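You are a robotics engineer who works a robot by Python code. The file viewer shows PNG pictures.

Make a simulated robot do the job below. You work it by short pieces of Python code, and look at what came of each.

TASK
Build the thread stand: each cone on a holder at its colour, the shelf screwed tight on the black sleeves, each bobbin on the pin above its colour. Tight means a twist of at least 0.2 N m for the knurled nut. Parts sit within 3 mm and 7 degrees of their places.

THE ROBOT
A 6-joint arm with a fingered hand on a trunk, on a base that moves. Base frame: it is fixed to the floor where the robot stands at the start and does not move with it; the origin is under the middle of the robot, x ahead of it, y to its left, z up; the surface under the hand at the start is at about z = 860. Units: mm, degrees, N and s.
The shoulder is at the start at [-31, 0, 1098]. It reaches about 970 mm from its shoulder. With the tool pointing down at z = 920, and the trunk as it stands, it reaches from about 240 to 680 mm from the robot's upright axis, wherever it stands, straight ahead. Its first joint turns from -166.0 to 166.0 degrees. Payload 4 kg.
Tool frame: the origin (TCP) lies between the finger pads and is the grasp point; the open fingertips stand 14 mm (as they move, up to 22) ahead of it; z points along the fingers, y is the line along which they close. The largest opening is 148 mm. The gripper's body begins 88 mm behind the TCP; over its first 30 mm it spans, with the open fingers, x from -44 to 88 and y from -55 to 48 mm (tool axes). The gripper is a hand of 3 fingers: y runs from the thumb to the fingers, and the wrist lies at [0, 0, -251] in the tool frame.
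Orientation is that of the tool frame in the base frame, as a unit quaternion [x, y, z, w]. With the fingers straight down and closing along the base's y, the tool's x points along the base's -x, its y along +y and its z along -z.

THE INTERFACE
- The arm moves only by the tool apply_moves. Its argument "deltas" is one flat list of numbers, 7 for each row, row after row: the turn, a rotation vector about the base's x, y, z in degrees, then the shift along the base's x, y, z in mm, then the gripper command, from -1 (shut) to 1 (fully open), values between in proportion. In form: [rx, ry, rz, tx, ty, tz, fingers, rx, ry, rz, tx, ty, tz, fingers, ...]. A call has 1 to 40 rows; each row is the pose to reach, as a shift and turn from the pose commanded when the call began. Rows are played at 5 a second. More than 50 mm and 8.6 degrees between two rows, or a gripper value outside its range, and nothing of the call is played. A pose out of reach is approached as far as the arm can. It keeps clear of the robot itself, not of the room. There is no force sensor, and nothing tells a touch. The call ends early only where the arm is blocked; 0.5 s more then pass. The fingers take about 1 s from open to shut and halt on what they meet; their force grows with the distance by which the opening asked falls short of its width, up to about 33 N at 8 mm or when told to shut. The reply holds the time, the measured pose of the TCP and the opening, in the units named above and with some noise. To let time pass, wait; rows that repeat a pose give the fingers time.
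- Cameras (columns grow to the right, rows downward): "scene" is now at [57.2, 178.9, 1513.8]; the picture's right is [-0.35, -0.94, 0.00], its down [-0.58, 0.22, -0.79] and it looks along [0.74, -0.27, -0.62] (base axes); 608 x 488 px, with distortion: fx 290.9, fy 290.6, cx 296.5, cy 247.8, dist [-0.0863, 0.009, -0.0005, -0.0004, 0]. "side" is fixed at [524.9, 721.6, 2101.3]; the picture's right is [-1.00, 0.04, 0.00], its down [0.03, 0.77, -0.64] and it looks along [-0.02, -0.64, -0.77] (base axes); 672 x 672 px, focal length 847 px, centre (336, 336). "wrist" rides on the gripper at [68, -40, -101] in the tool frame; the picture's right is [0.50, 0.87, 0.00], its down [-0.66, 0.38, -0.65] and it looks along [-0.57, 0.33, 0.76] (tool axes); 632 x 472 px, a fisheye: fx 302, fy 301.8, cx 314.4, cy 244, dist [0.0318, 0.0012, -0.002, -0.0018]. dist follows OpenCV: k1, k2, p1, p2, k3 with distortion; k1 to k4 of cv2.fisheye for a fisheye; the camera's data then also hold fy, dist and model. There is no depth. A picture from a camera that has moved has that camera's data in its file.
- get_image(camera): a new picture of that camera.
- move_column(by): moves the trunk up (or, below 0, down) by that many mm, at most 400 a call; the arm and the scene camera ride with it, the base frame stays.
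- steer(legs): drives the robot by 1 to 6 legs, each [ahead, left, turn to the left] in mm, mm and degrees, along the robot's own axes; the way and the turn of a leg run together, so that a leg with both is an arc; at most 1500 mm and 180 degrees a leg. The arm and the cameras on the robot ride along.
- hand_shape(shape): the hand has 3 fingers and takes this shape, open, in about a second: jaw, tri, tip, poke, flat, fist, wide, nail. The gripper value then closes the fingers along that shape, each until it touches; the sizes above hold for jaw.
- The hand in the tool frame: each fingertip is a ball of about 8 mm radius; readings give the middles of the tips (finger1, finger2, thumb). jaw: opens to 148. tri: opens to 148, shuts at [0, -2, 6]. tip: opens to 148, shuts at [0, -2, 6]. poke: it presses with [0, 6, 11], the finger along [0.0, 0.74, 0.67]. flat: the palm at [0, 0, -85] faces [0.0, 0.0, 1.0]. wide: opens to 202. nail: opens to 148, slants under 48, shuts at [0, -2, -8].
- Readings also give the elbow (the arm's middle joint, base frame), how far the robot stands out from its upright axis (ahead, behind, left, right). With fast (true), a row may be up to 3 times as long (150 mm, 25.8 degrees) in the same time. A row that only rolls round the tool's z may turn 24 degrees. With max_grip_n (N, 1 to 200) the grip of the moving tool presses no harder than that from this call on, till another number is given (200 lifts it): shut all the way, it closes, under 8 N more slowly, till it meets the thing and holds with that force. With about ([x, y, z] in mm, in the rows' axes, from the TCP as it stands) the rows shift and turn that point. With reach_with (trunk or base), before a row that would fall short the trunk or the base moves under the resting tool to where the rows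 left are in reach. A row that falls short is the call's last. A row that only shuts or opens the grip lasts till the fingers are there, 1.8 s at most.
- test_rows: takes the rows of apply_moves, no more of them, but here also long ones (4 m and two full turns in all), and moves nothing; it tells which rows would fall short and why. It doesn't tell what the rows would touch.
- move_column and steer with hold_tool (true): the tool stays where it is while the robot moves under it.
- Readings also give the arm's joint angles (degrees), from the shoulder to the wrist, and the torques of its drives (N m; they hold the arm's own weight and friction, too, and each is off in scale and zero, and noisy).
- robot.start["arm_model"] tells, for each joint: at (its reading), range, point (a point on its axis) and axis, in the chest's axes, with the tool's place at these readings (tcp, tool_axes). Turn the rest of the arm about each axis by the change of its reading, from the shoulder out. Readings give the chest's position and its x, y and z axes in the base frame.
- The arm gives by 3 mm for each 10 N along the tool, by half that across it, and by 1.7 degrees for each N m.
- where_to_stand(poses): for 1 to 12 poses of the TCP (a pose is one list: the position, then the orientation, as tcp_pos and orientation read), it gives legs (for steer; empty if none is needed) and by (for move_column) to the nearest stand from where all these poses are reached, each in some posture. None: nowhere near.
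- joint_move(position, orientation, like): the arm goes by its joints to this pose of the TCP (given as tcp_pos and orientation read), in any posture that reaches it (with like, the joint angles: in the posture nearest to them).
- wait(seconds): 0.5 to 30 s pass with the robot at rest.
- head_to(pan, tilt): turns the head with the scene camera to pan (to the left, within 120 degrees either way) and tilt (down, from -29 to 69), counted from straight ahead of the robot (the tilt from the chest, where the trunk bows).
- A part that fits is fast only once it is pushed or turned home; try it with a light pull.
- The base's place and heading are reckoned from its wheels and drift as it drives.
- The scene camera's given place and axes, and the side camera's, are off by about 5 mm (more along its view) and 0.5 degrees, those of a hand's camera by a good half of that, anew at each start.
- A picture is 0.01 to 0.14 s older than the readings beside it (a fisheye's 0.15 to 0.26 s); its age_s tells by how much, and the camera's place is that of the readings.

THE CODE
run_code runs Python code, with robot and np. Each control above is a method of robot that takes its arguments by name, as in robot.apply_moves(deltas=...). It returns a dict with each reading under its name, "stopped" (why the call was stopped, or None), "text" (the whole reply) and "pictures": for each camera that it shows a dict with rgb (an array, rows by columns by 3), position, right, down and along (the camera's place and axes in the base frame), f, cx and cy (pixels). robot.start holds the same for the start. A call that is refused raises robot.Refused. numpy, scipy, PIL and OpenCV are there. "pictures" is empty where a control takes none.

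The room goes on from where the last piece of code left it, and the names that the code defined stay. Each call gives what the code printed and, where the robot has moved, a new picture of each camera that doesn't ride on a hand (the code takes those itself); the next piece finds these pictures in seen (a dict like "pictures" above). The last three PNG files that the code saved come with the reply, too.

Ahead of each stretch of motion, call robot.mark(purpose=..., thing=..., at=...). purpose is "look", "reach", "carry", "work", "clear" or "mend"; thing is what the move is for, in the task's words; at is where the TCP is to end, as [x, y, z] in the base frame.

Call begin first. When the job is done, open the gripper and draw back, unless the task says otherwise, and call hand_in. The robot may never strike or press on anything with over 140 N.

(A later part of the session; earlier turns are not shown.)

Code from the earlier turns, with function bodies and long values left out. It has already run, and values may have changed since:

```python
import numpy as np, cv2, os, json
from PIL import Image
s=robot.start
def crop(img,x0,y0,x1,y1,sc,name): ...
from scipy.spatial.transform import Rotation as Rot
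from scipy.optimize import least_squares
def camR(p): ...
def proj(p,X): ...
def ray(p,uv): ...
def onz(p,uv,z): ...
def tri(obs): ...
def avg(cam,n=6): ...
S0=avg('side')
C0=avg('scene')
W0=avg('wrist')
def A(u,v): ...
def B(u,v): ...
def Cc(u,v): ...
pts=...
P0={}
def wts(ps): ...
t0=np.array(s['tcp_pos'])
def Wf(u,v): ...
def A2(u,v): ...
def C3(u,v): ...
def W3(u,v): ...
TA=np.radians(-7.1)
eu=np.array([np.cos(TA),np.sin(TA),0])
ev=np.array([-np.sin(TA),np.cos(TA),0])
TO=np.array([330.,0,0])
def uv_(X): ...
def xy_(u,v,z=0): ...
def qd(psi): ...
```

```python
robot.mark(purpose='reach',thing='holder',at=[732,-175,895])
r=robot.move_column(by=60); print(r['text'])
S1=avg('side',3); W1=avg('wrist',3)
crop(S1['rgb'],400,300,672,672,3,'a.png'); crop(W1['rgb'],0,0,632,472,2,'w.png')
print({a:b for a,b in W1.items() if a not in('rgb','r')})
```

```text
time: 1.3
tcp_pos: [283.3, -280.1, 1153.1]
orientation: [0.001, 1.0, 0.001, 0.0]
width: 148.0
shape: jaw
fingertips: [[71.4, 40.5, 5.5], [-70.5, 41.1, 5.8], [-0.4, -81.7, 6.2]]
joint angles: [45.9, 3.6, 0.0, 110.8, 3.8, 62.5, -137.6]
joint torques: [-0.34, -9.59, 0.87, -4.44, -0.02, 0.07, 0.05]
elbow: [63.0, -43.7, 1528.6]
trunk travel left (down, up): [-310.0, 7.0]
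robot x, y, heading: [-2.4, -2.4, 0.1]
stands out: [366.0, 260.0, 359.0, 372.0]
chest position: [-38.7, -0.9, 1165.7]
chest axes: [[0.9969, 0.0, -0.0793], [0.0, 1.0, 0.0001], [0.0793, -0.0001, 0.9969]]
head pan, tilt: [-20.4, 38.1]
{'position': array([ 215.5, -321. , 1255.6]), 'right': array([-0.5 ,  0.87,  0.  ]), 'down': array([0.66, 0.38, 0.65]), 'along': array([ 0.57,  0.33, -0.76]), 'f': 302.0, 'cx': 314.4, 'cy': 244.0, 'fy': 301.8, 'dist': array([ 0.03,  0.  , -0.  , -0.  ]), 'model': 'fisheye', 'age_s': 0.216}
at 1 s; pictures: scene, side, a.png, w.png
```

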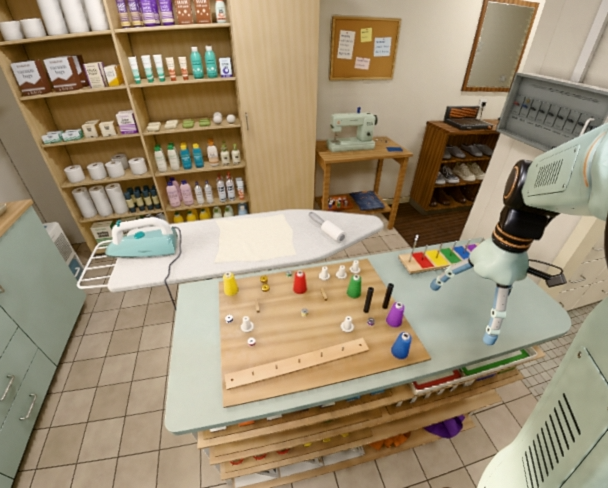

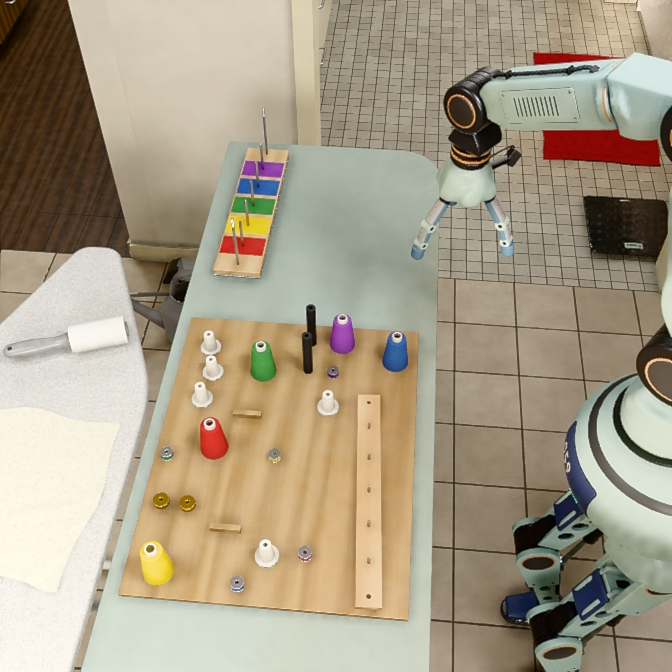

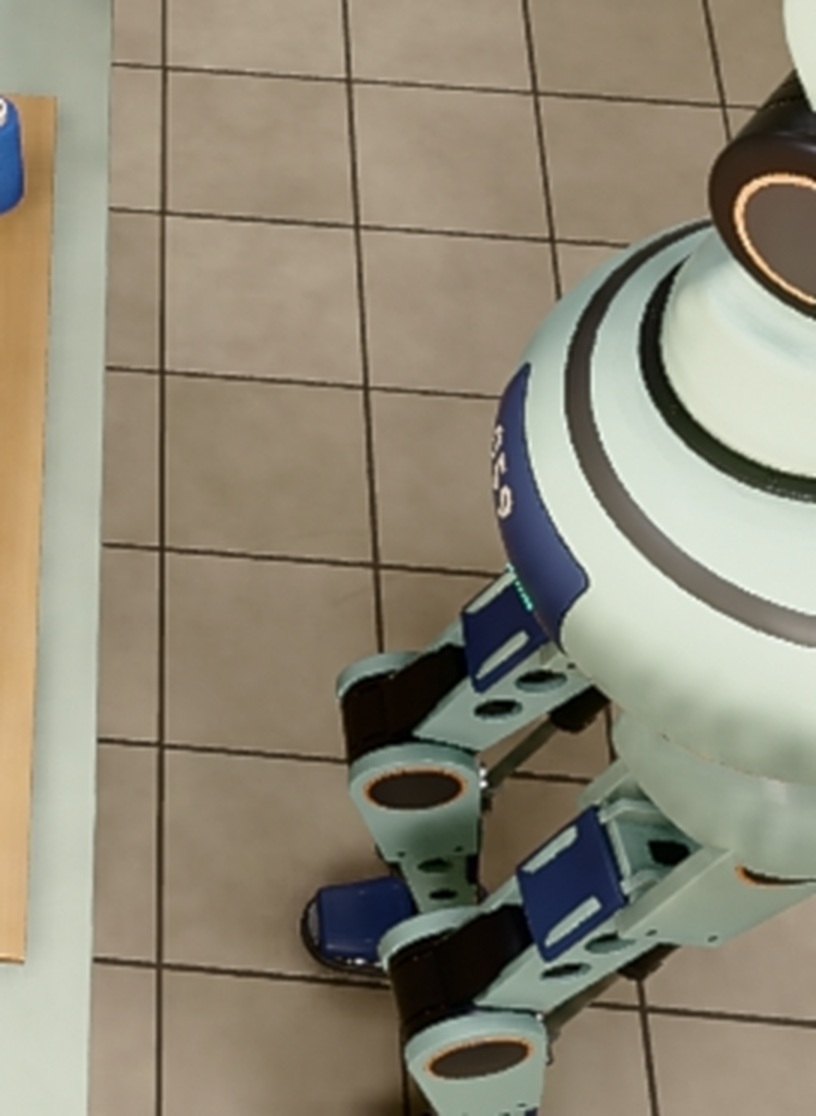

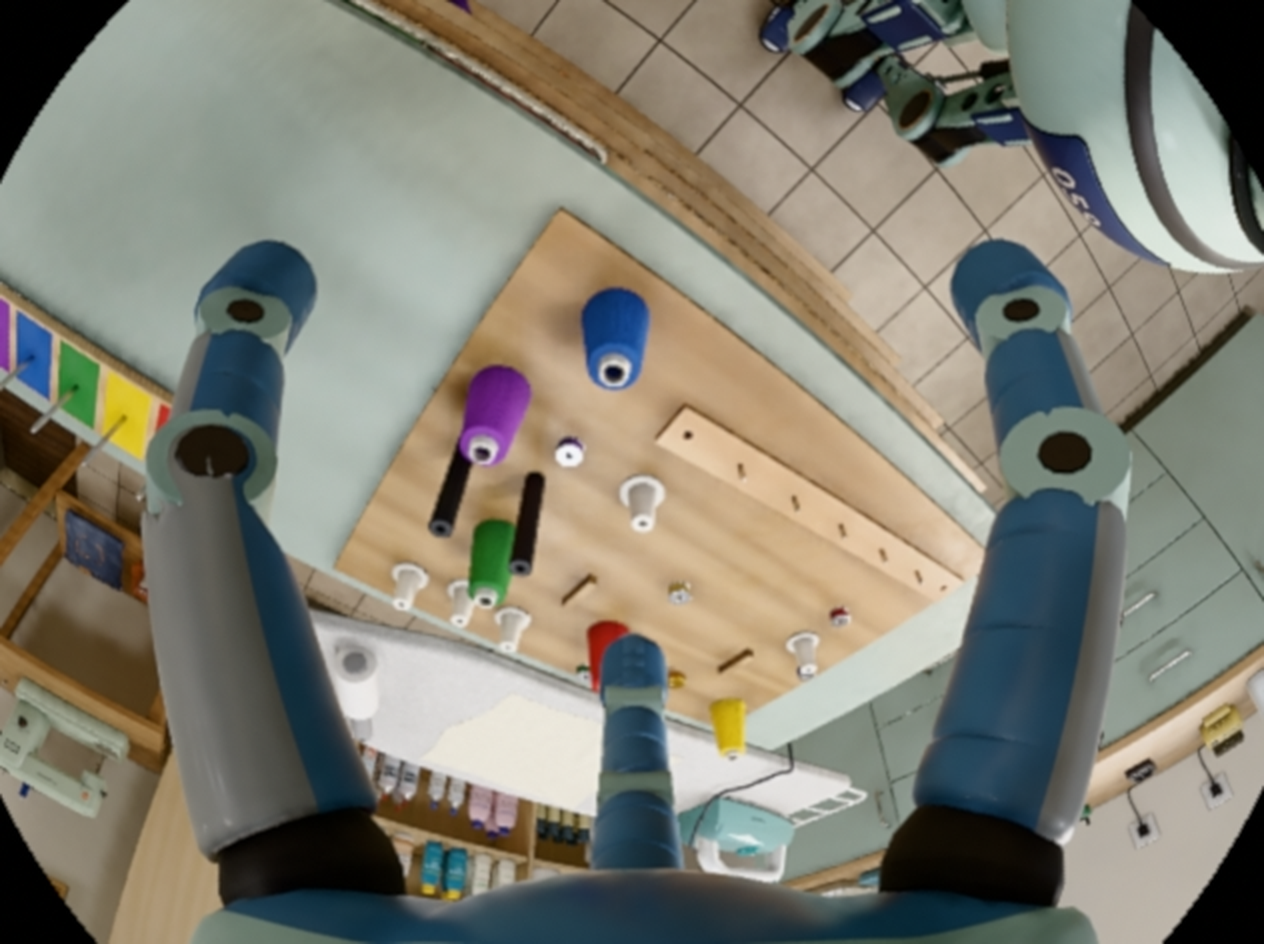

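```python
def A3(u,v): return (400+(u+.5)/3-.5,300+(v+.5)/3-.5)
print(tri([(S1,A3(500,470)),(W1,Wf(1078,198))]))
print(tri([(S1,A3(415,790)),(W1,Wf(815,25))]))
print(tri([(S1,A3(480,1058)),(W1,Wf(915,108))]))
C1=avg('scene',4)
crop(C1['rgb'],200,215,510,425,4,'c.png')
crop(W0['rgb'],150,110,500,420,4,'a.png')
crop(W1['rgb'],150,90,500,400,4,'b.png')
```

```text
(array([108.36, -23.24, 883.48]), [array([ 1.3, -0.2]), array([-1.1,  1. ])])
(array([  28.22, -112.33,  277.67]), [array([ 0.8, -0.1]), array([-0.3,  0.5])])
(array([ 28.3 ,  94.21, 284.51]), [array([-1.8, -0. ]), array([ 0.9, -0.7])])
at 1 s; pictures: c.png, a.png, b.png
```

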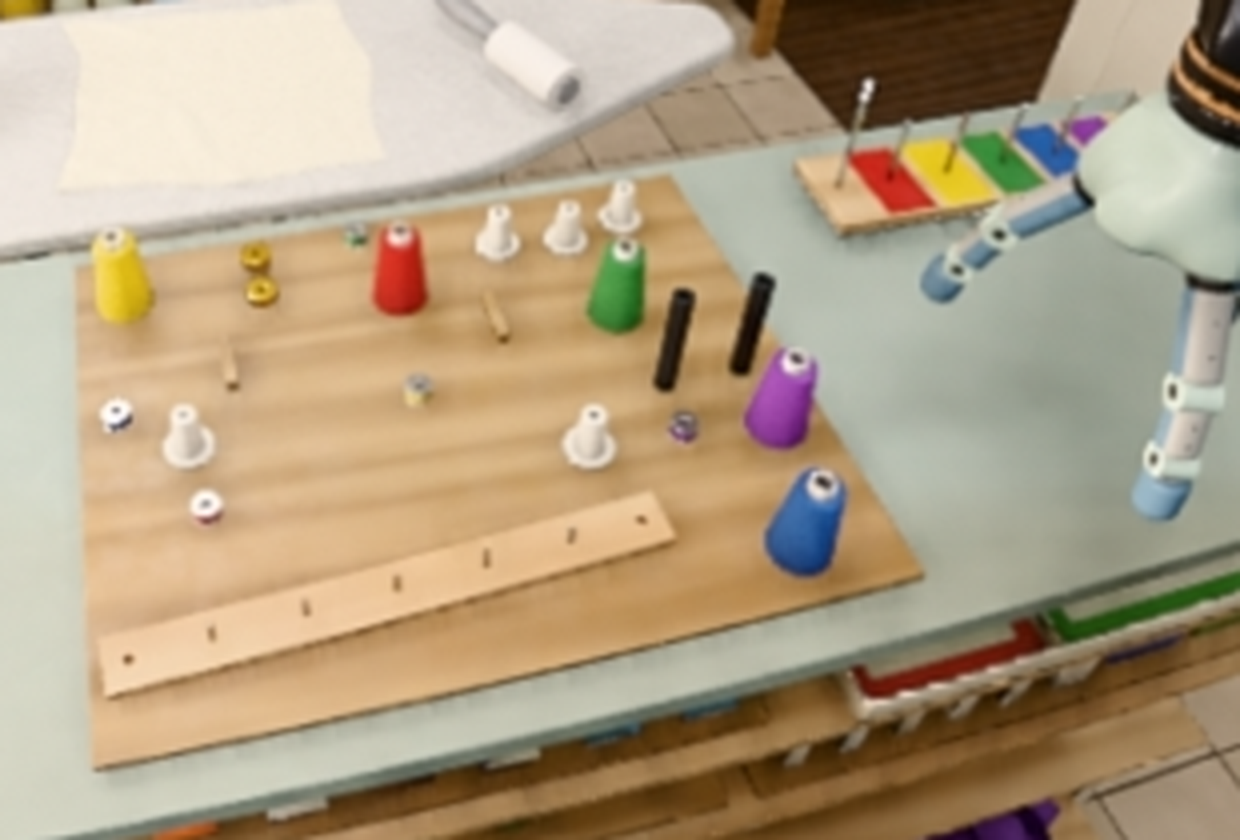

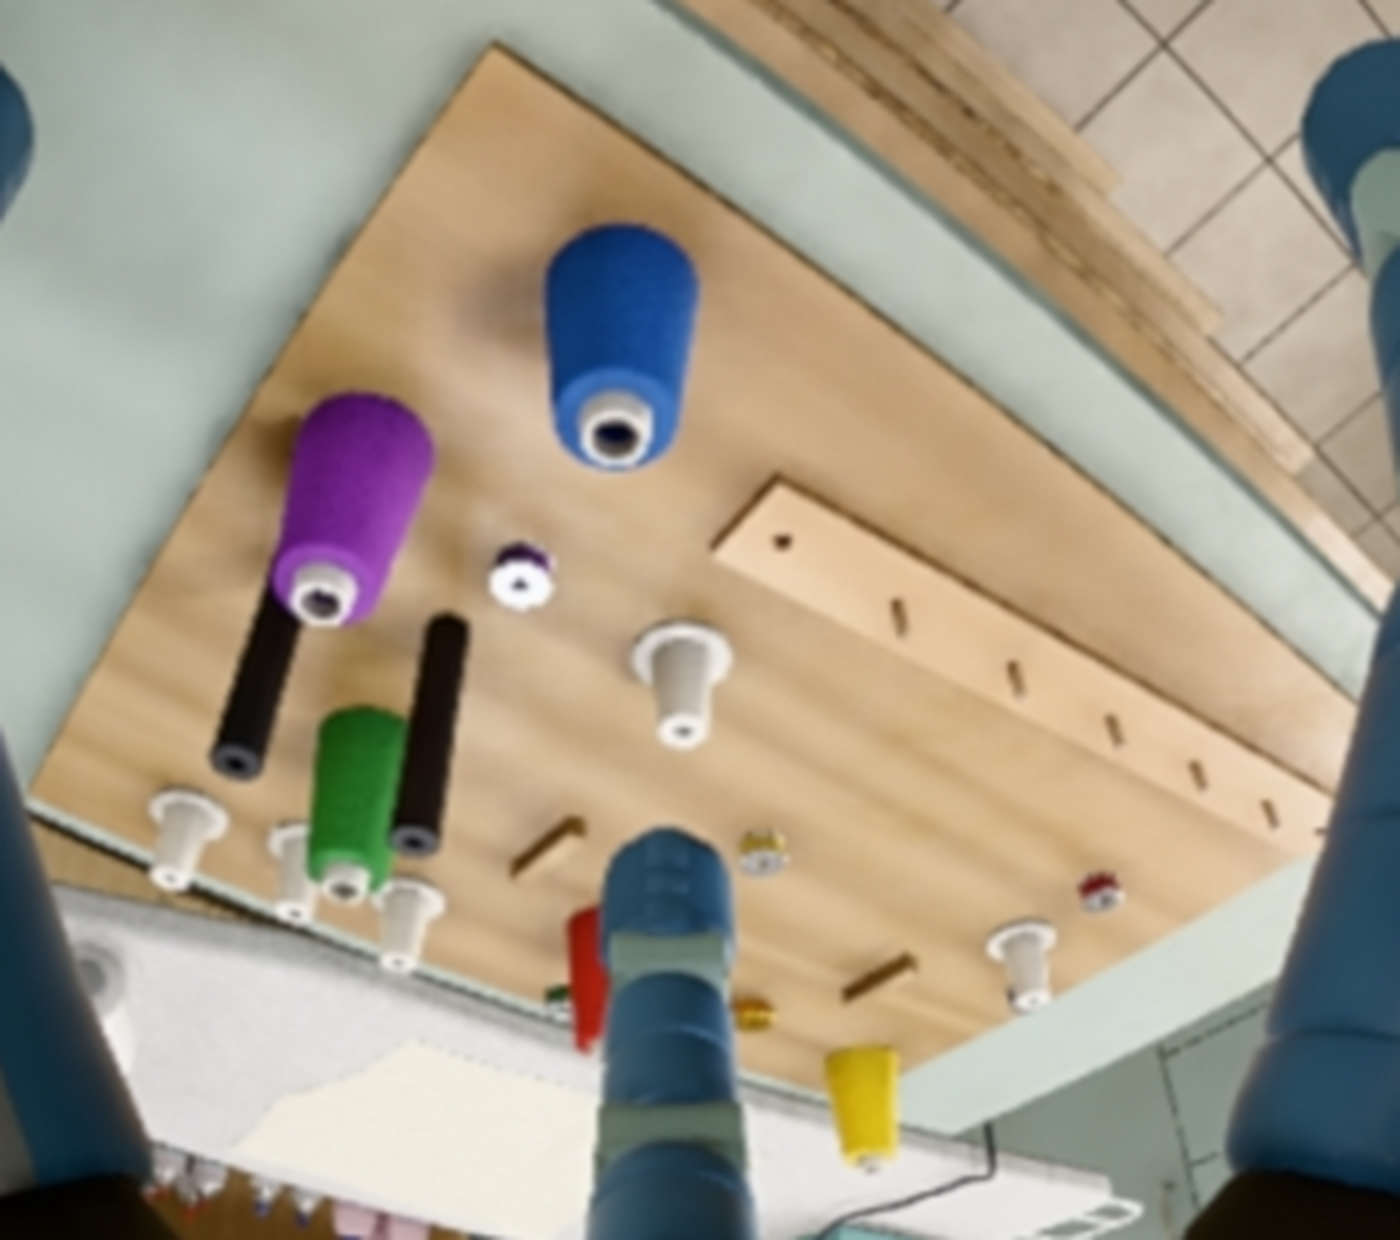

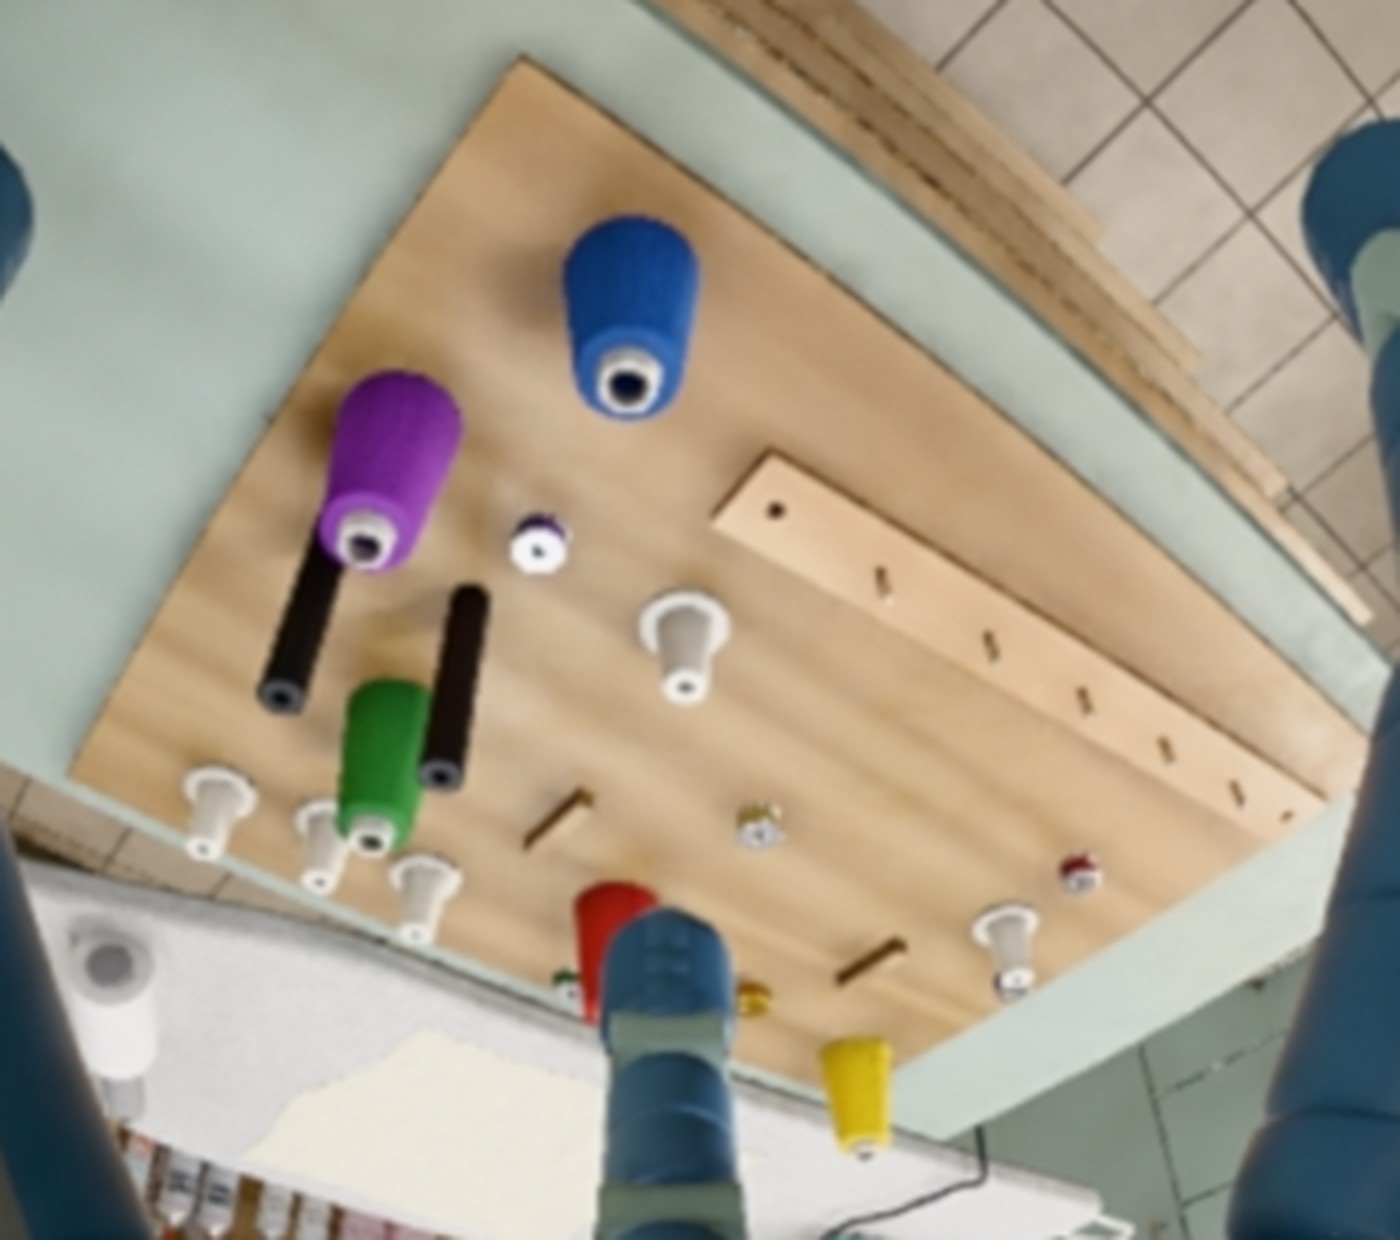

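```python
def Wa(u,v): return (150+(u+.5)/4-.5,110+(v+.5)/4-.5)
def Wb(u,v): return (150+(u+.5)/4-.5,90+(v+.5)/4-.5)
def Cd(u,v): return (200+(u+.5)/4-.5,215+(v+.5)/4-.5)
w0={'tray2':(495,43),'tray1':(30,797),'bc':(617,434),'pc':(321,601),'gc':(344,887),'yc':(869,1163),'s1':(237,762),'s2':(415,841),'h1':(171,877),'h2':(295,912),'h3':(398,961),'h4':(683,731),'h5':(1033,1000),'bp':(520,584),'by':(765,861),'br':(1104,899),'hole1':(783,541),'sh1':(714,548),'sh2':(779,480)}
w1={'tray2':(524,58),'tray1':(71,775),'bc':(628,385),'pc':(364,545),'gc':(371,841),'yc':(865,1153),'s1':(281,696),'s2':(440,776),'h1':(202,848),'h2':(319,881),'h3':(415,933),'h4':(686,687),'h5':(1017,979),'bp':(538,551),'by':(759,833),'br':(1083,880),'hole1':(776,510),'hole2':(1287,816),'sh1':(712,522),'sh2':(771,453)}
c1={'tray1':(671,176),'tray2':(922,573),'tray3':(95,767),'tray4':(76,267),'yc':(113,235),'rc':(400,231),'gc':(626,247),'pc':(797,358),'bc':(823,482),'h1':(624,186),'h2':(569,206),'h3':(499,211),'h4':(594,415),'h5':(184,414),'s1':(765,279),'s2':(684,295),'bp':(684,421),'br':(205,504),'bb':(117,410),'by':(418,384),'hole1':(642,520),'hole2':(128,658),'rodA_b':(839,187),'rodA_t':(868,81),'spR_b':(890,179),'spY_b':(949,169)}
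OBS=[]
for k,(a,c) in pts.items(): OBS+=[(k,S0,'side',a),(k,C0,'scene',c)]
for k,v in w0.items(): OBS.append((k,W0,'wrist',Wa(*v)))
for k,v in w1.items(): OBS.append((k,W1,'wrist',Wb(*v)))
for k,v in c1.items(): OBS.append((k,C1,'scene',Cd(*v)))
def corr(p,c):
    q=dict(p); R=camR(p); q['position']=np.array(p['position'])+R.T@c[:3]
    R2=Rot.from_rotvec(np.radians(c[3:6])).as_matrix().T@R
    q['right'],q['down'],q['along']=R2; return q
names=list(pts); ci={'side':0,'scene':1,'wrist':2}
def res(x):
    c=x[:18].reshape(3,6); X=x[18:].reshape(-1,3); out=[]
    for k,p,cn,uv in OBS: out+=list((proj(corr(p,c[ci[cn]]),X[names.index(k)])[0]-uv)/0.35)
    sg=np.array([[4,4,6,.35,.35,.35],[4,4,6,.35,.35,.35],[2,2,3,.2,.2,.2]])
    return np.r_[out,(c/sg).ravel()]
x0=np.r_[np.zeros(18),np.array([P0[k] for k in names]).ravel()]
so=least_squares(res,x0,loss='soft_l1'); print(so.x[:18].reshape(3,6), np.sqrt(np.mean(so.fun**2)))
CAL={k:so.x[:18].reshape(3,6)[i] for k,i in ci.items()}
P1={k:so.x[18:].reshape(-1,3)[i] for i,k in enumerate(names)}
for k in names: print(k,P1[k],uv_(P1[k]))
Sc=corr(S0,CAL['side'])
for uv in [(433,640),(437,400),(439,200)]: X=onz(Sc,uv,858); print(X,uv_(X))
```

```text
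[[  4.97  -2.85  16.34   0.1   -0.14   1.04]
 [  2.02 -10.25   4.03   0.9   -0.25   0.61]
 [  1.83   0.48   2.81  -2.08  -0.58  -0.53]] 1.2150940008756228
tray1 [ 754.23 -359.83  897.16] [ 465.45 -304.64]
tray2 [ 333.06 -303.99  888.38] [  40.61 -301.28]
tray3 [408.32 236.05 883.17] [ 48.54 243.92]
tray4 [831.15 178.34 893.68] [475.27 238.92]
yc [774.73 144.33 968.28] [423.48 198.19]
rc [699.55 -70.22 967.53] [375.39 -24.  ]
gc [ 618.63 -226.97  966.25] [ 314.47 -189.56]
pc [ 474.01 -283.25  963.83] [ 177.92 -263.28]
bc [ 381.76 -238.27  961.09] [  80.82 -230.04]
h1 [ 715.3  -284.53  935.02] [ 417.52 -234.72]
h2 [ 709.06 -226.96  934.32] [ 404.2  -178.37]
h3 [ 725.85 -170.1   934.3 ] [ 413.84 -119.87]
h4 [ 507.88 -143.35  928.34] [ 194.23 -120.26]
h5 [612.38 128.98 930.4 ] [264.27 162.89]
s1 [ 529.11 -287.82  988.18] [ 233.16 -261.  ]
s2 [ 538.45 -225.45  987.81] [ 234.72 -197.95]
n1 [778.86  30.49 907.42] [441.65  85.73]
n2 [736.76  37.61 907.42] [398.99  87.6 ]
bg [777.52 -58.42 905.96] [451.31  -2.65]
by [600.13 -46.44 903.16] [273.8  -12.69]
bp [ 496.4  -215.38  901.73] [ 191.74 -193.16]
br [554.33 129.65 900.84] [206.59 156.38]
bb [656.01 172.87 902.97] [302.14 211.84]
hole1 [ 437.54 -145.71  895.38] [ 124.72 -131.3 ]
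hole2 [463.22 202.62 895.17] [107.16 217.53]
sh1 [ 454.82 -163.43  894.76] [ 144.07 -146.75]
sh2 [ 417.5  -161.04  894.53] [ 106.73 -148.99]
sh3 [445.1  219.93 893.53] [ 87.04 232.47]
sh4 [483.73 217.46 893.92] [125.68 234.8 ]
rodA_b [ 670.96 -488.09  905.86] [ 398.68 -442.2 ]
rodA_t [ 669.44 -485.86 1026.41] [ 396.89 -440.17]
spR_b [ 662.4  -538.37  906.93] [ 396.39 -493.16]
spR_t [ 660.91 -536.83  974.81] [ 394.73 -491.81]
spY_b [ 652.71 -600.45  907.2 ] [ 394.45 -555.96]
spY_t [ 651.55 -597.14  976.34] [ 392.89 -552.82]
spP_b [ 623.59 -778.05  907.57] [ 387.51 -735.79]
spP_t [ 623.56 -785.03  968.81] [ 388.34 -742.73]
base1 [ 719.19 -474.92  904.36] [ 444.91 -423.17]
base2 [ 624.96 -455.86  909.68] [ 349.05 -415.91]
[372.28 258.47 858.  ] [ 10.01 261.71]
[ 312.18 -169.18  858.  ] [   3.23 -170.09]
[ 239.74 -705.66  858.  ] [  -2.35 -711.4 ]
at 1 s; pictures: none, as the robot has not moved
```

```python
for k,v in w0.items(): print(k,np.array(Wa(*v)),proj(W0,P0[k])[0]-Wa(*v), (proj(W1,P0[k])[0]-Wb(*w1[k])) , tri([(W0,Wa(*v)),(S0,pts[k][0])]))
Rt=Rot.from_quat(s['orientation']).as_matrix()
im=cv2.resize(W0['rgb'],None,fx=2,fy=2,interpolation=cv2.INTER_CUBIC)
def sph(p,c,r,n=40):
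    d=c-np.array(p['position']); D=np.linalg.norm(d); d=d/D
    a=np.cross(d,[0.3,0.2,1]); a/=np.linalg.norm(a); b=np.cross(d,a); t=np.linspace(0,2*np.pi,n)
    return proj(p,c+r*(np.outer(np.cos(t),a)+np.outer(np.sin(t),b)))
for t in s['fingertips']:
    X=t0+Rt@np.array(t); u=sph(W0,X,8)
    cv2.polylines(im,[((u+.5)*2-.5).round().astype(np.int32)],True,(255,0,0),1)
for k in P0:
    u=(proj(W0,P0[k])[0]+.5)*2-.5; cv2.circle(im,tuple(int(a) for a in u.round()),2,(0,255,0),-1)
Image.fromarray(im).save('a.png')
```

```text
tray2 [273.38 120.38] [-10.91 -11.58] [-11.47  -6.13] (array([ 328.  , -309.6 ,  875.35]), [array([-1.8,  1.5]), array([1.2, 0.6])])
tray1 [157.12 308.88] [-5.6  -9.86] [-6.14 -5.34] (array([ 762.36, -366.07,  872.46]), [array([-0.8,  0.5]), array([0.4, 0.9])])
bc [303.88 218.12] [-12.71 -14.88] [-12.49  -8.51] (array([ 379.08, -241.41,  949.75]), [array([-2.2,  1.6]), array([1.3, 0.9])])
pc [229.88 259.88] [ -9.88 -13.6 ] [-10.15  -7.92] (array([ 474.6 , -287.81,  948.75]), [array([-1.9,  1.2]), array([0.9, 1.1])])
gc [235.62 331.38] [-6.86 -9.5 ] [-7.08 -6.3 ] (array([ 621.53, -230.17,  947.02]), [array([-1.3,  0.9]), array([0.8, 1.2])])
yc [366.88 400.38] [-2.19 -2.59] [-3.42 -1.97] (array([777.66, 147.86, 941.35]), [array([-0.6,  0.5]), array([0.9, 1. ])])
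s1 [208.88 300.12] [ -9.34 -12.61] [-9.01 -7.37] (array([ 531.78, -292.07,  972.  ]), [array([-1.7,  1.1]), array([0.7, 1.2])])
s2 [253.38 319.88] [ -8.38 -10.35] [-8.21 -6.22] (array([ 539.89, -227.99,  971.86]), [array([-1.4,  1. ]), array([0.7, 1. ])])
h1 [192.38 328.88] [-5.07 -6.85] [-4.69 -3.85] (array([ 720.85, -289.07,  911.15]), [array([-1. ,  0.7]), array([0.6, 1.1])])
h2 [223.38 337.62] [-5.44 -7.38] [-5.34 -4.21] (array([ 713.7 , -229.72,  911.26]), [array([-0.9,  0.7]), array([0.6, 1. ])])
h3 [249.12 349.88] [-4.03 -5.49] [-4.17 -2.93] (array([ 729.78, -171.8 ,  910.37]), [array([-0.7,  0.5]), array([0.5, 0.8])])
h4 [320.38 292.38] [ -6.95 -10.48] [-7.77 -6.4 ] (array([ 506.39, -144.6 ,  912.44]), [array([-0.9,  0.7]), array([0.7, 0.6])])
h5 [407.88 359.62] [-2.78 -5.55] [-3.84 -3.59] (array([610.52, 132.31, 910.33]), [array([-0.3,  0.3]), array([0.5, 0.4])])
bp [279.62 255.62] [-6.13 -9.35] [-6.84 -5.16] (array([ 494.33, -218.48,  884.93]), [array([-1. ,  0.7]), array([0.7, 0.6])])
by [340.88 324.88] [-4.81 -6.17] [-4.93 -3.5 ] (array([598.63, -46.  , 883.37]), [array([-1.1,  0.8]), array([1.1, 1. ])])
br [425.62 334.38] [-3.27 -5.54] [-4.51 -3.45] (array([550.31, 132.62, 882.1 ]), [array([-0.6,  0.4]), array([0.8, 0.5])])
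hole1 [345.38 244.88] [ -7.88 -11.3 ] [-8.67 -6.73] (array([ 433.89, -147.03,  880.98]), [array([-1. ,  0.8]), array([0.9, 0.5])])
sh1 [328.12 246.62] [-8.51 -9.66] [-8.73 -6.49] (array([ 451.14, -165.37,  878.83]), [array([-1.6,  1.1]), array([1.2, 0.9])])
sh2 [344.38 229.62] [-7.38 -9.36] [-8.  -5.2] (array([ 412.69, -162.92,  880.45]), [array([-1.2,  0.9]), array([0.9, 0.6])])
at 1 s; pictures: a.png
```

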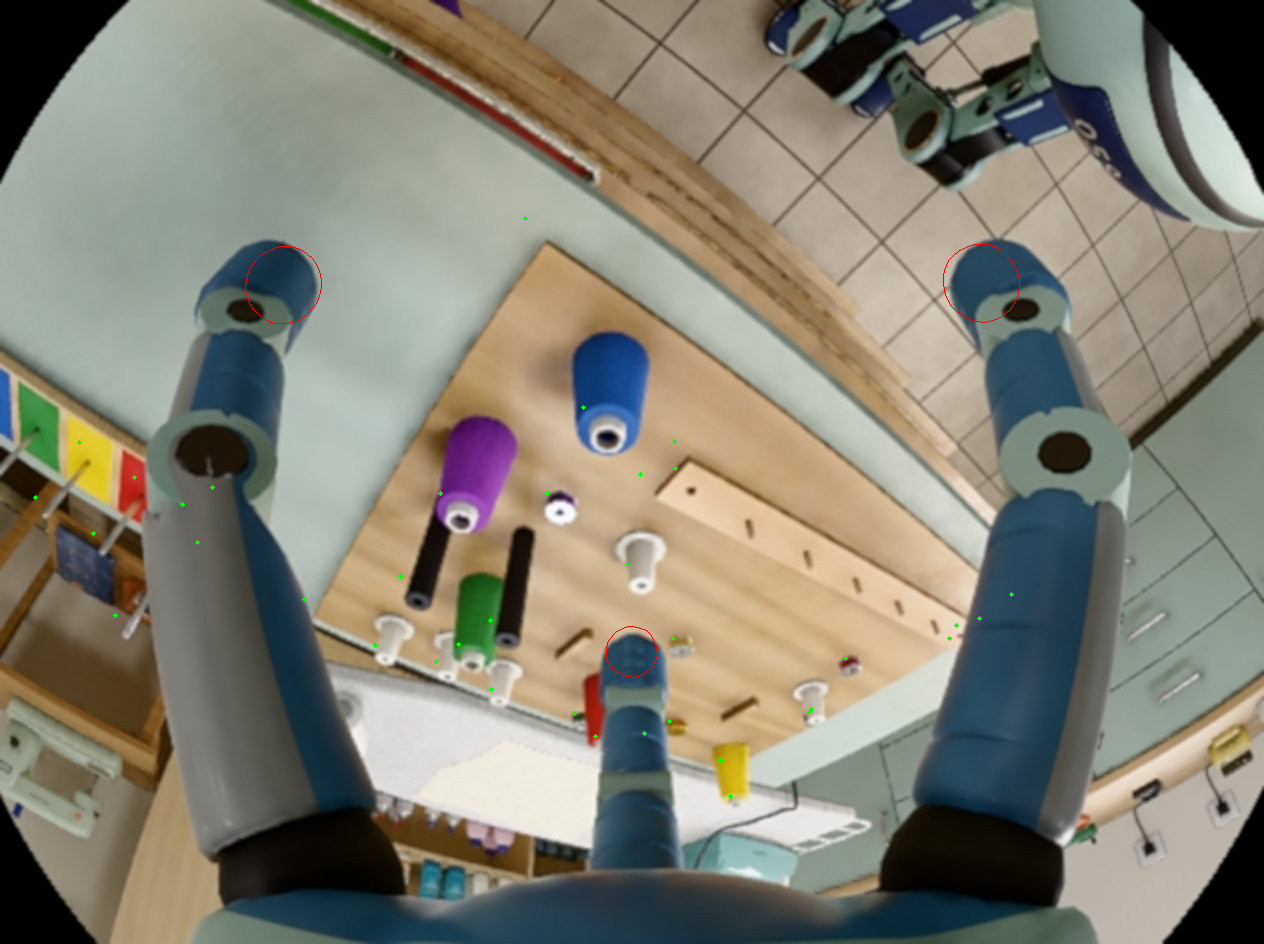

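```python
np.set_printoptions(precision=4)
for p in (W0,W1,C0,C1): print(p['position'],p['right'],p['down'],p['along'])
np.set_printoptions(precision=2)
for i in range(4):
    p=robot.get_image(camera='wrist')['pictures']['wrist']; print(p['position'],p['along']*100,p['age_s'])
sift=cv2.SIFT_create(contrastThreshold=0.02)
def feats(p,mask=None):
    g=cv2.cvtColor(p['rgb'],cv2.COLOR_RGB2GRAY); g=cv2.resize(g,None,fx=2,fy=2,interpolation=cv2.INTER_CUBIC)
    k,d=sift.detectAndCompute(g,None); return np.array([((a.pt[0]+.25)/2-.5,(a.pt[1]+.25)/2-.5) for a in k]),d
def match(p,q,ratio=0.7):
    a,da=feats(p); b,db=feats(q); m=cv2.BFMatcher().knnMatch(da,db,k=2)
    g=[(x.queryIdx,x.trainIdx) for x,y in m if x.distance<ratio*y.distance]
    return a[[i for i,j in g]],b[[j for i,j in g]]
a,b=match(W0,W1); mv=np.linalg.norm(a-b,axis=1)>1.5; a,b=a[mv],b[mv]; print(len(a))
ra,rb=ray(W0,a),ray(W1,b)
def ep(x,free=True):
    R=Rot.from_rotvec(np.radians(x[:3])); t=W1['position']-W0['position']+np.r_[x[3:5],0]
    n=np.cross(t,ra); n/=np.linalg.norm(n,axis=1)[:,None]
    return np.sum(n*R.apply(rb),1)*302
so=least_squares(ep,np.zeros(5),loss='cauchy',f_scale=0.3); print(so.x,np.median(np.abs(so.fun)),np.median(np.abs(ep(np.zeros(5)))))
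```

```text
[ 217.  -320.  1195.6] [-0.4997  0.8662 -0.0002] [0.656  0.3786 0.653 ] [ 0.5657  0.3262 -0.7573]
[ 215.5 -321.  1255.6] [-0.4995  0.8663  0.0011] [0.6559 0.3774 0.6537] [ 0.5659  0.3273 -0.7567]
[  57.2  178.9 1513.8] [-0.3491 -0.9371  0.    ] [-0.5777  0.2152 -0.7874] [ 0.7378 -0.2749 -0.6165]
[  51.5  178.8 1578.4] [-0.3491 -0.9371 -0.0003] [-0.5774  0.2153 -0.7876] [ 0.7381 -0.2748 -0.6162]
[ 215.5 -321.  1255.6] [ 56.59  32.73 -75.67] 0.216
[ 215.5 -321.  1255.6] [ 56.59  32.73 -75.67] 0.216
[ 215.5 -321.  1255.6] [ 56.59  32.73 -75.67] 0.216
[ 215.5 -321.  1255.6] [ 56.59  32.73 -75.67] 0.216
347
[ 0.12 -0.18  0.07  4.27 -0.44] 0.43979098699841257 1.185142221224753
at 1 s; pictures: none, as the robot has not moved
```

```python
keep=~((a[:,0]>370)&(a[:,1]<140))
a2,b2=a[keep],b[keep]; ra,rb=ray(W0,a2),ray(W1,b2)
so=least_squares(ep,np.zeros(5),loss='cauchy',f_scale=0.2); print(so.x,np.median(np.abs(so.fun)),len(a2))
im=cv2.resize(W0['rgb'],None,fx=2,fy=2,interpolation=cv2.INTER_CUBIC)
for u,w,e in zip(a2,b2,so.fun):
    c=(255,0,0) if e>0.4 else (0,0,255) if e<-0.4 else (0,255,0)
    cv2.line(im,tuple(int(x) for x in u*2),tuple(int(x) for x in w*2),c,1); cv2.circle(im,tuple(int(x) for x in u*2),int(2+min(abs(e),3)*3),c,1)
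Image.fromarray(im).save('a.png')
```

```text
[ 0.04 -0.18  0.07  4.28  0.04] 0.3648398775812846 308
at 1 s; pictures: a.png
```

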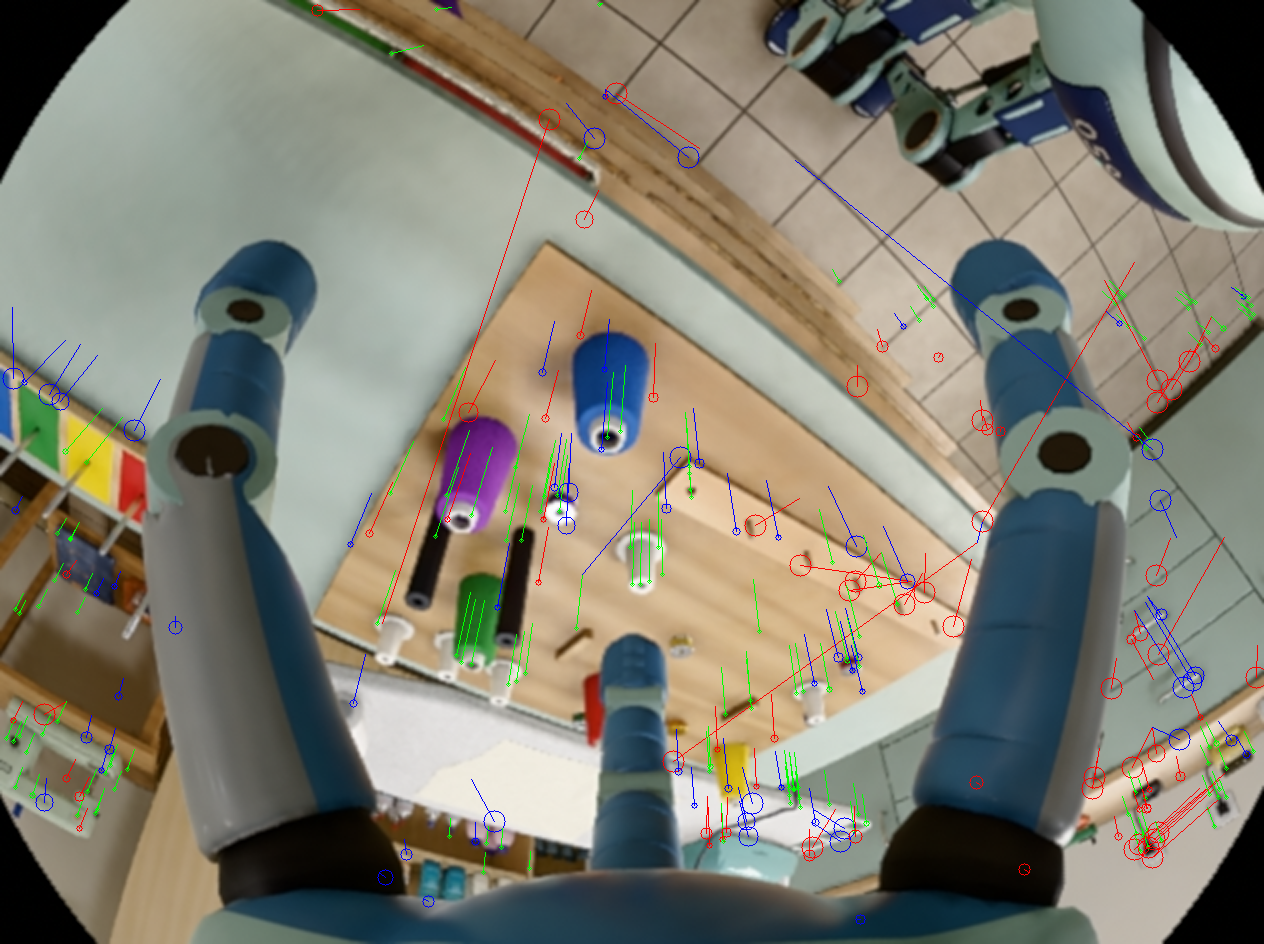

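```python
LAST=r
def leg_to(u,v,head=-7.1):
    x,y,h=LAST['robot x, y, heading']; T=xy_(u,v); d=Rot.from_euler('z',-h,degrees=True).apply(T-np.array([x,y,0]))
    th=head-h; d=Rot.from_euler('z',-th/2,degrees=True).apply(d)
    return [float(round(d[0],1)),float(round(d[1],1)),float(round(th,1))]
print(onz(S0,(165,255),0),onz(S0,(600,255),0))
L=leg_to(-200,-350); print(L)
robot.mark(purpose='reach',thing='holder',at=[731,-175,895])
LAST=robot.steer(legs=[L]); print(LAST['text'])
W2=avg('wrist',3); crop(W2['rgb'],0,0,632,472,2,'w.png')
```

```text
[ 1047.31 -1436.89     0.  ] [ -483.73 -1379.89     0.  ]
[110.1, -314.1, -7.2]
time: 7.5
tcp_pos: [321.8, -486.9, 1154.6]
orientation: [0.038, 0.999, 0.0, 0.002]
width: 148.0
shape: jaw
fingertips: [[71.4, 40.5, 5.5], [-70.5, 41.1, 5.8], [-0.4, -81.7, 6.2]]
joint angles: [45.8, 3.5, 0.0, 110.8, 3.9, 62.5, -137.5]
joint torques: [-0.14, -9.85, 0.92, -4.58, -0.13, 0.08, 0.02]
elbow: [117.8, -236.1, 1531.5]
trunk travel left (down, up): [-310.0, 6.0]
robot x, y, heading: [60.2, -183.0, -4.5]
stands out: [367.0, 260.0, 359.0, 371.0]
chest position: [20.1, -181.8, 1165.9]
chest axes: [[0.9938, -0.0774, -0.0802], [0.0777, 0.997, 0.0], [0.0799, -0.0062, 0.9968]]
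head pan, tilt: [-20.4, 38.1]
stopped in leg 1: the robot was blocked (the scanner: something stands in the base's way); the commanded pose is now the measured one
at 8 s; pictures: scene, side, w.png
```

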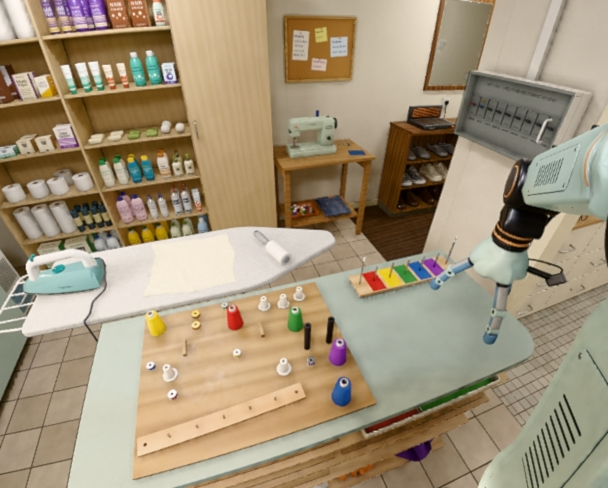

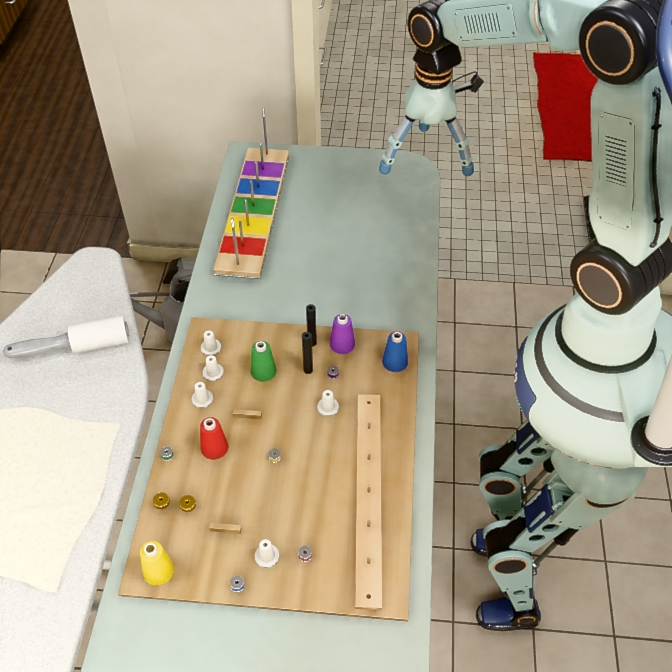

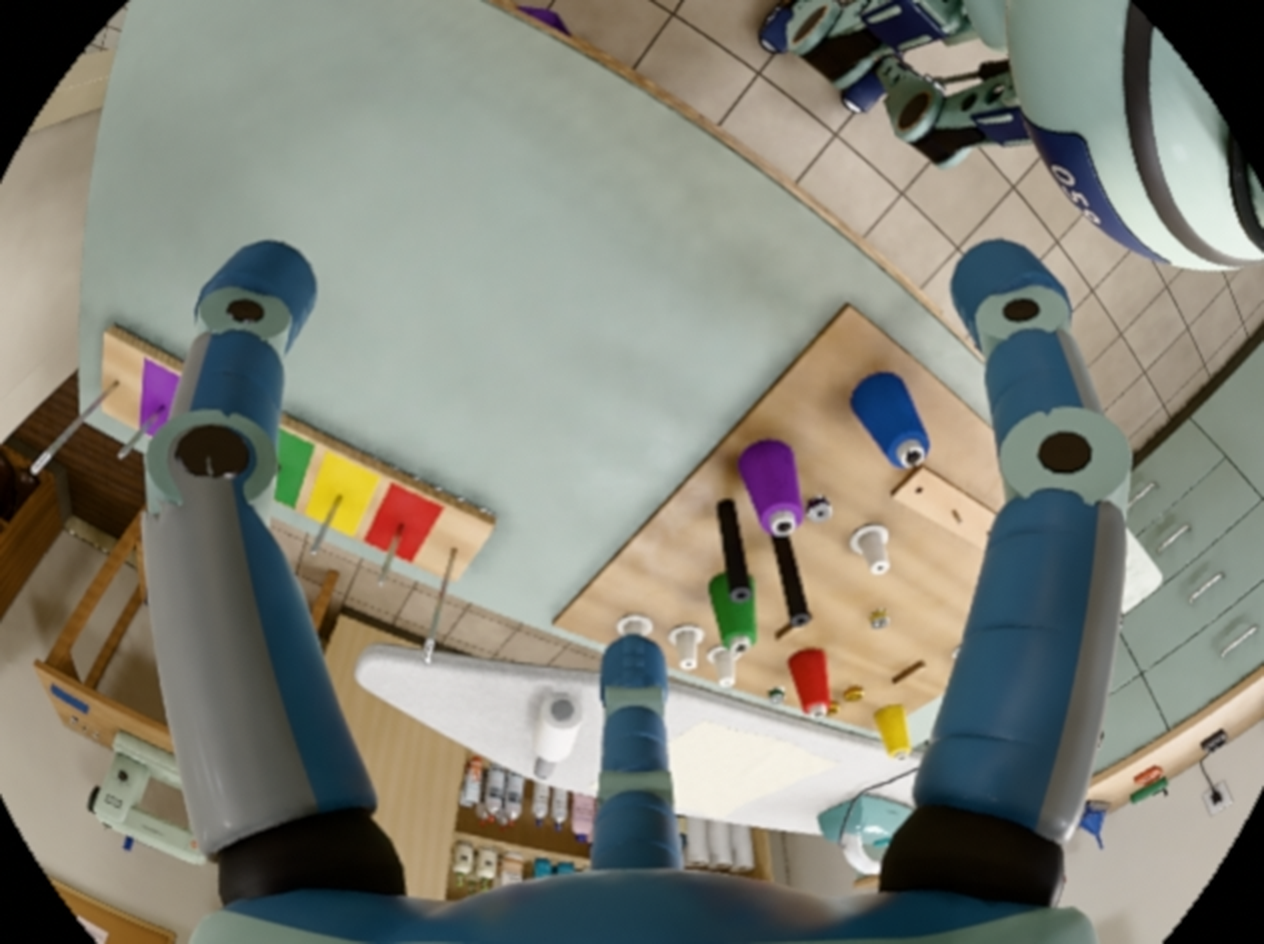

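```python
from scipy.spatial.transform import Slerp
RC_T=camR(W0)@Rot.from_quat([0,1,0,0]).as_matrix()   # rows: camera axes in tool frame (nominal)
PC_T=np.array([68.,-40.,-101.])
print(RC_T)
def pose_read(r): return np.array(r['tcp_pos'],float),Rot.from_quat(r['orientation'])
def Rpsi(psi): return Rot.from_quat(qd(psi))
ST={}
def sync(r):
    ST['p'],ST['R']=pose_read(r)
sync(LAST); ST['g']=1.0
def gw(w): return float(np.clip(w/74-1,-1,1))
def rounded(P,rad):
    P=[np.array(p,float) for p in P]; out=[P[0]]
    for i in range(1,len(P)-1):
        a,b,c=P[i-1],P[i],P[i+1]; la,lc=np.linalg.norm(b-a),np.linalg.norm(c-b)
        ra=min(rad,la*(1.0 if i==1 else .5)*.999); rc=min(rad,lc*(1.0 if i==len(P)-2 else .5)*.999)
        s0=b+(a-b)/la*ra; s1=b+(c-b)/lc*rc
        for t in np.linspace(0,1,15): out.append((1-t)**2*s0+2*t*(1-t)*b+t*t*s1)
    out.append(P[-1]); return np.array(out)
def plan(wps,R=None,g=None,step=42,acc=14,rad=50,gat=0.0,rspan=(0,1),rstep=7.5):
    p0,R0=ST['p'],ST['R']; R1=R0 if R is None else R
    Q=rounded([p0]+list(wps),rad); S=np.r_[0,np.cumsum(np.linalg.norm(np.diff(Q,axis=0),axis=1))]; Lh=max(S[-1],1e-6)
    rv=(R1*R0.inv()).as_rotvec(degrees=True); ang=np.linalg.norm(rv)
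    v=min(step,rstep*Lh*(rspan[1]-rspan[0])/max(ang,1e-6)); a=acc*v/step
    T=Lh/v+v/a if Lh>v*v/a else 2*np.sqrt(Lh/a)
    n=max(1,int(np.ceil(T))); ta=min(v/a,T/2); vm=a*ta; rows=[]
    for i in range(1,n+1):
        t=T*i/n; s_=.5*a*t*t if t<ta else (Lh-.5*a*(T-t)**2 if t>T-ta else .5*a*ta*ta+vm*(t-ta))
        p=np.array([np.interp(s_,S,Q[:,k]) for k in range(3)]); fr=np.clip((s_/Lh-rspan[0])/(rspan[1]-rspan[0]),0,1)
        gg=ST['g'] if (g is None or s_/Lh<gat) else g
        rows.append(np.r_[rv*fr,p-p0,gg])
    return rows
LOG=[]
def play(rows,show=True,**kw):
    global LAST
    rows=np.array(rows,float)
    r=robot.apply_moves(deltas=[float(x) for x in rows.ravel()],**kw); LAST=r
    if r['stopped'] or 'short' in r['text']:
        print('!!',r['stopped'],r['text'].split('\n')[-1]); sync(r)
    else:
        ST['p']=ST['p']+rows[-1,3:6]; ST['R']=Rot.from_rotvec(rows[-1,:3],degrees=True)*ST['R']
    ST['g']=float(rows[-1,6]); LOG.append(r)
    if show: print('t',r['time'],'tcp',r['tcp_pos'],'cmd',ST['p'],'w',r['width'],'q',r['orientation'],'J',r['joint angles'],'tq',r['joint torques'])
    return r
def go(wps,R=None,g=None,kw={},pre=[],post=[],**k):
    rows=plan(wps,R,g,**k)
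    t=robot.test_rows(deltas=[float(x) for x in np.array(rows).ravel()])
    if 'every row' not in t['text']: print('TEST',t['text']); return None
    return play(rows,**kw)
PSI=-37.6
robot.mark(purpose='reach',thing='holder',at=[611,131,897])
r=go([(600,100,1040),(610,131,975)],Rpsi(PSI),gw(60),rad=80)
print(r['text']); print(r['pictures'].keys())
W3=avg('wrist',3); crop(W3['rgb'],0,0,632,472,2,'w.png')
i1=robot.get_image(camera='wrist')['pictures']['wrist']['rgb'].astype(float); i2=robot.get_image(camera='wrist')['pictures']['wrist']['rgb'].astype(float); print(np.std(i1-i2))
```

```text
[[ 0.5   0.87  0.  ]
 [-0.66  0.38 -0.65]
 [-0.57  0.33  0.76]]
t 12.2 tcp [610.2, 131.2, 975.3] cmd [610. 131. 975.] w 58.8 q [0.322, 0.947, -0.001, 0.0] J [-34.3, 49.4, 0.0, 65.6, -3.1, 61.4, -21.1] tq [-1.77, -20.58, 0.92, -4.17, 0.0, 0.08, 0.0]
time: 12.2
tcp_pos: [610.2, 131.2, 975.3]
orientation: [0.322, 0.947, -0.001, 0.0]
width: 58.8
shape: jaw
fingertips: [[33.0, 18.8, 6.7], [-32.7, 19.1, 6.0], [0.1, -38.2, 5.5]]
joint angles: [-34.3, 49.4, 0.0, 65.6, -3.1, 61.4, -21.1]
joint torques: [-1.77, -20.58, 0.92, -4.17, 0.0, 0.08, 0.0]
elbow: [332.9, -30.0, 1355.7]
joints allow a turn about the tool's z of: [190.0, -150.0]
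trunk travel left (down, up): [-310.0, 6.0]
robot x, y, heading: [60.2, -183.1, -4.5]
stands out: [598.0, 260.0, 429.0, 260.0]
chest position: [20.0, -181.9, 1165.9]
chest axes: [[0.9938, -0.0774, -0.0801], [0.0777, 0.997, 0.0001], [0.0798, -0.0063, 0.9968]]
head pan, tilt: [-20.4, 38.1]
dict_keys([])
4.015706210110115
at 12 s; pictures: scene, side, w.png
```

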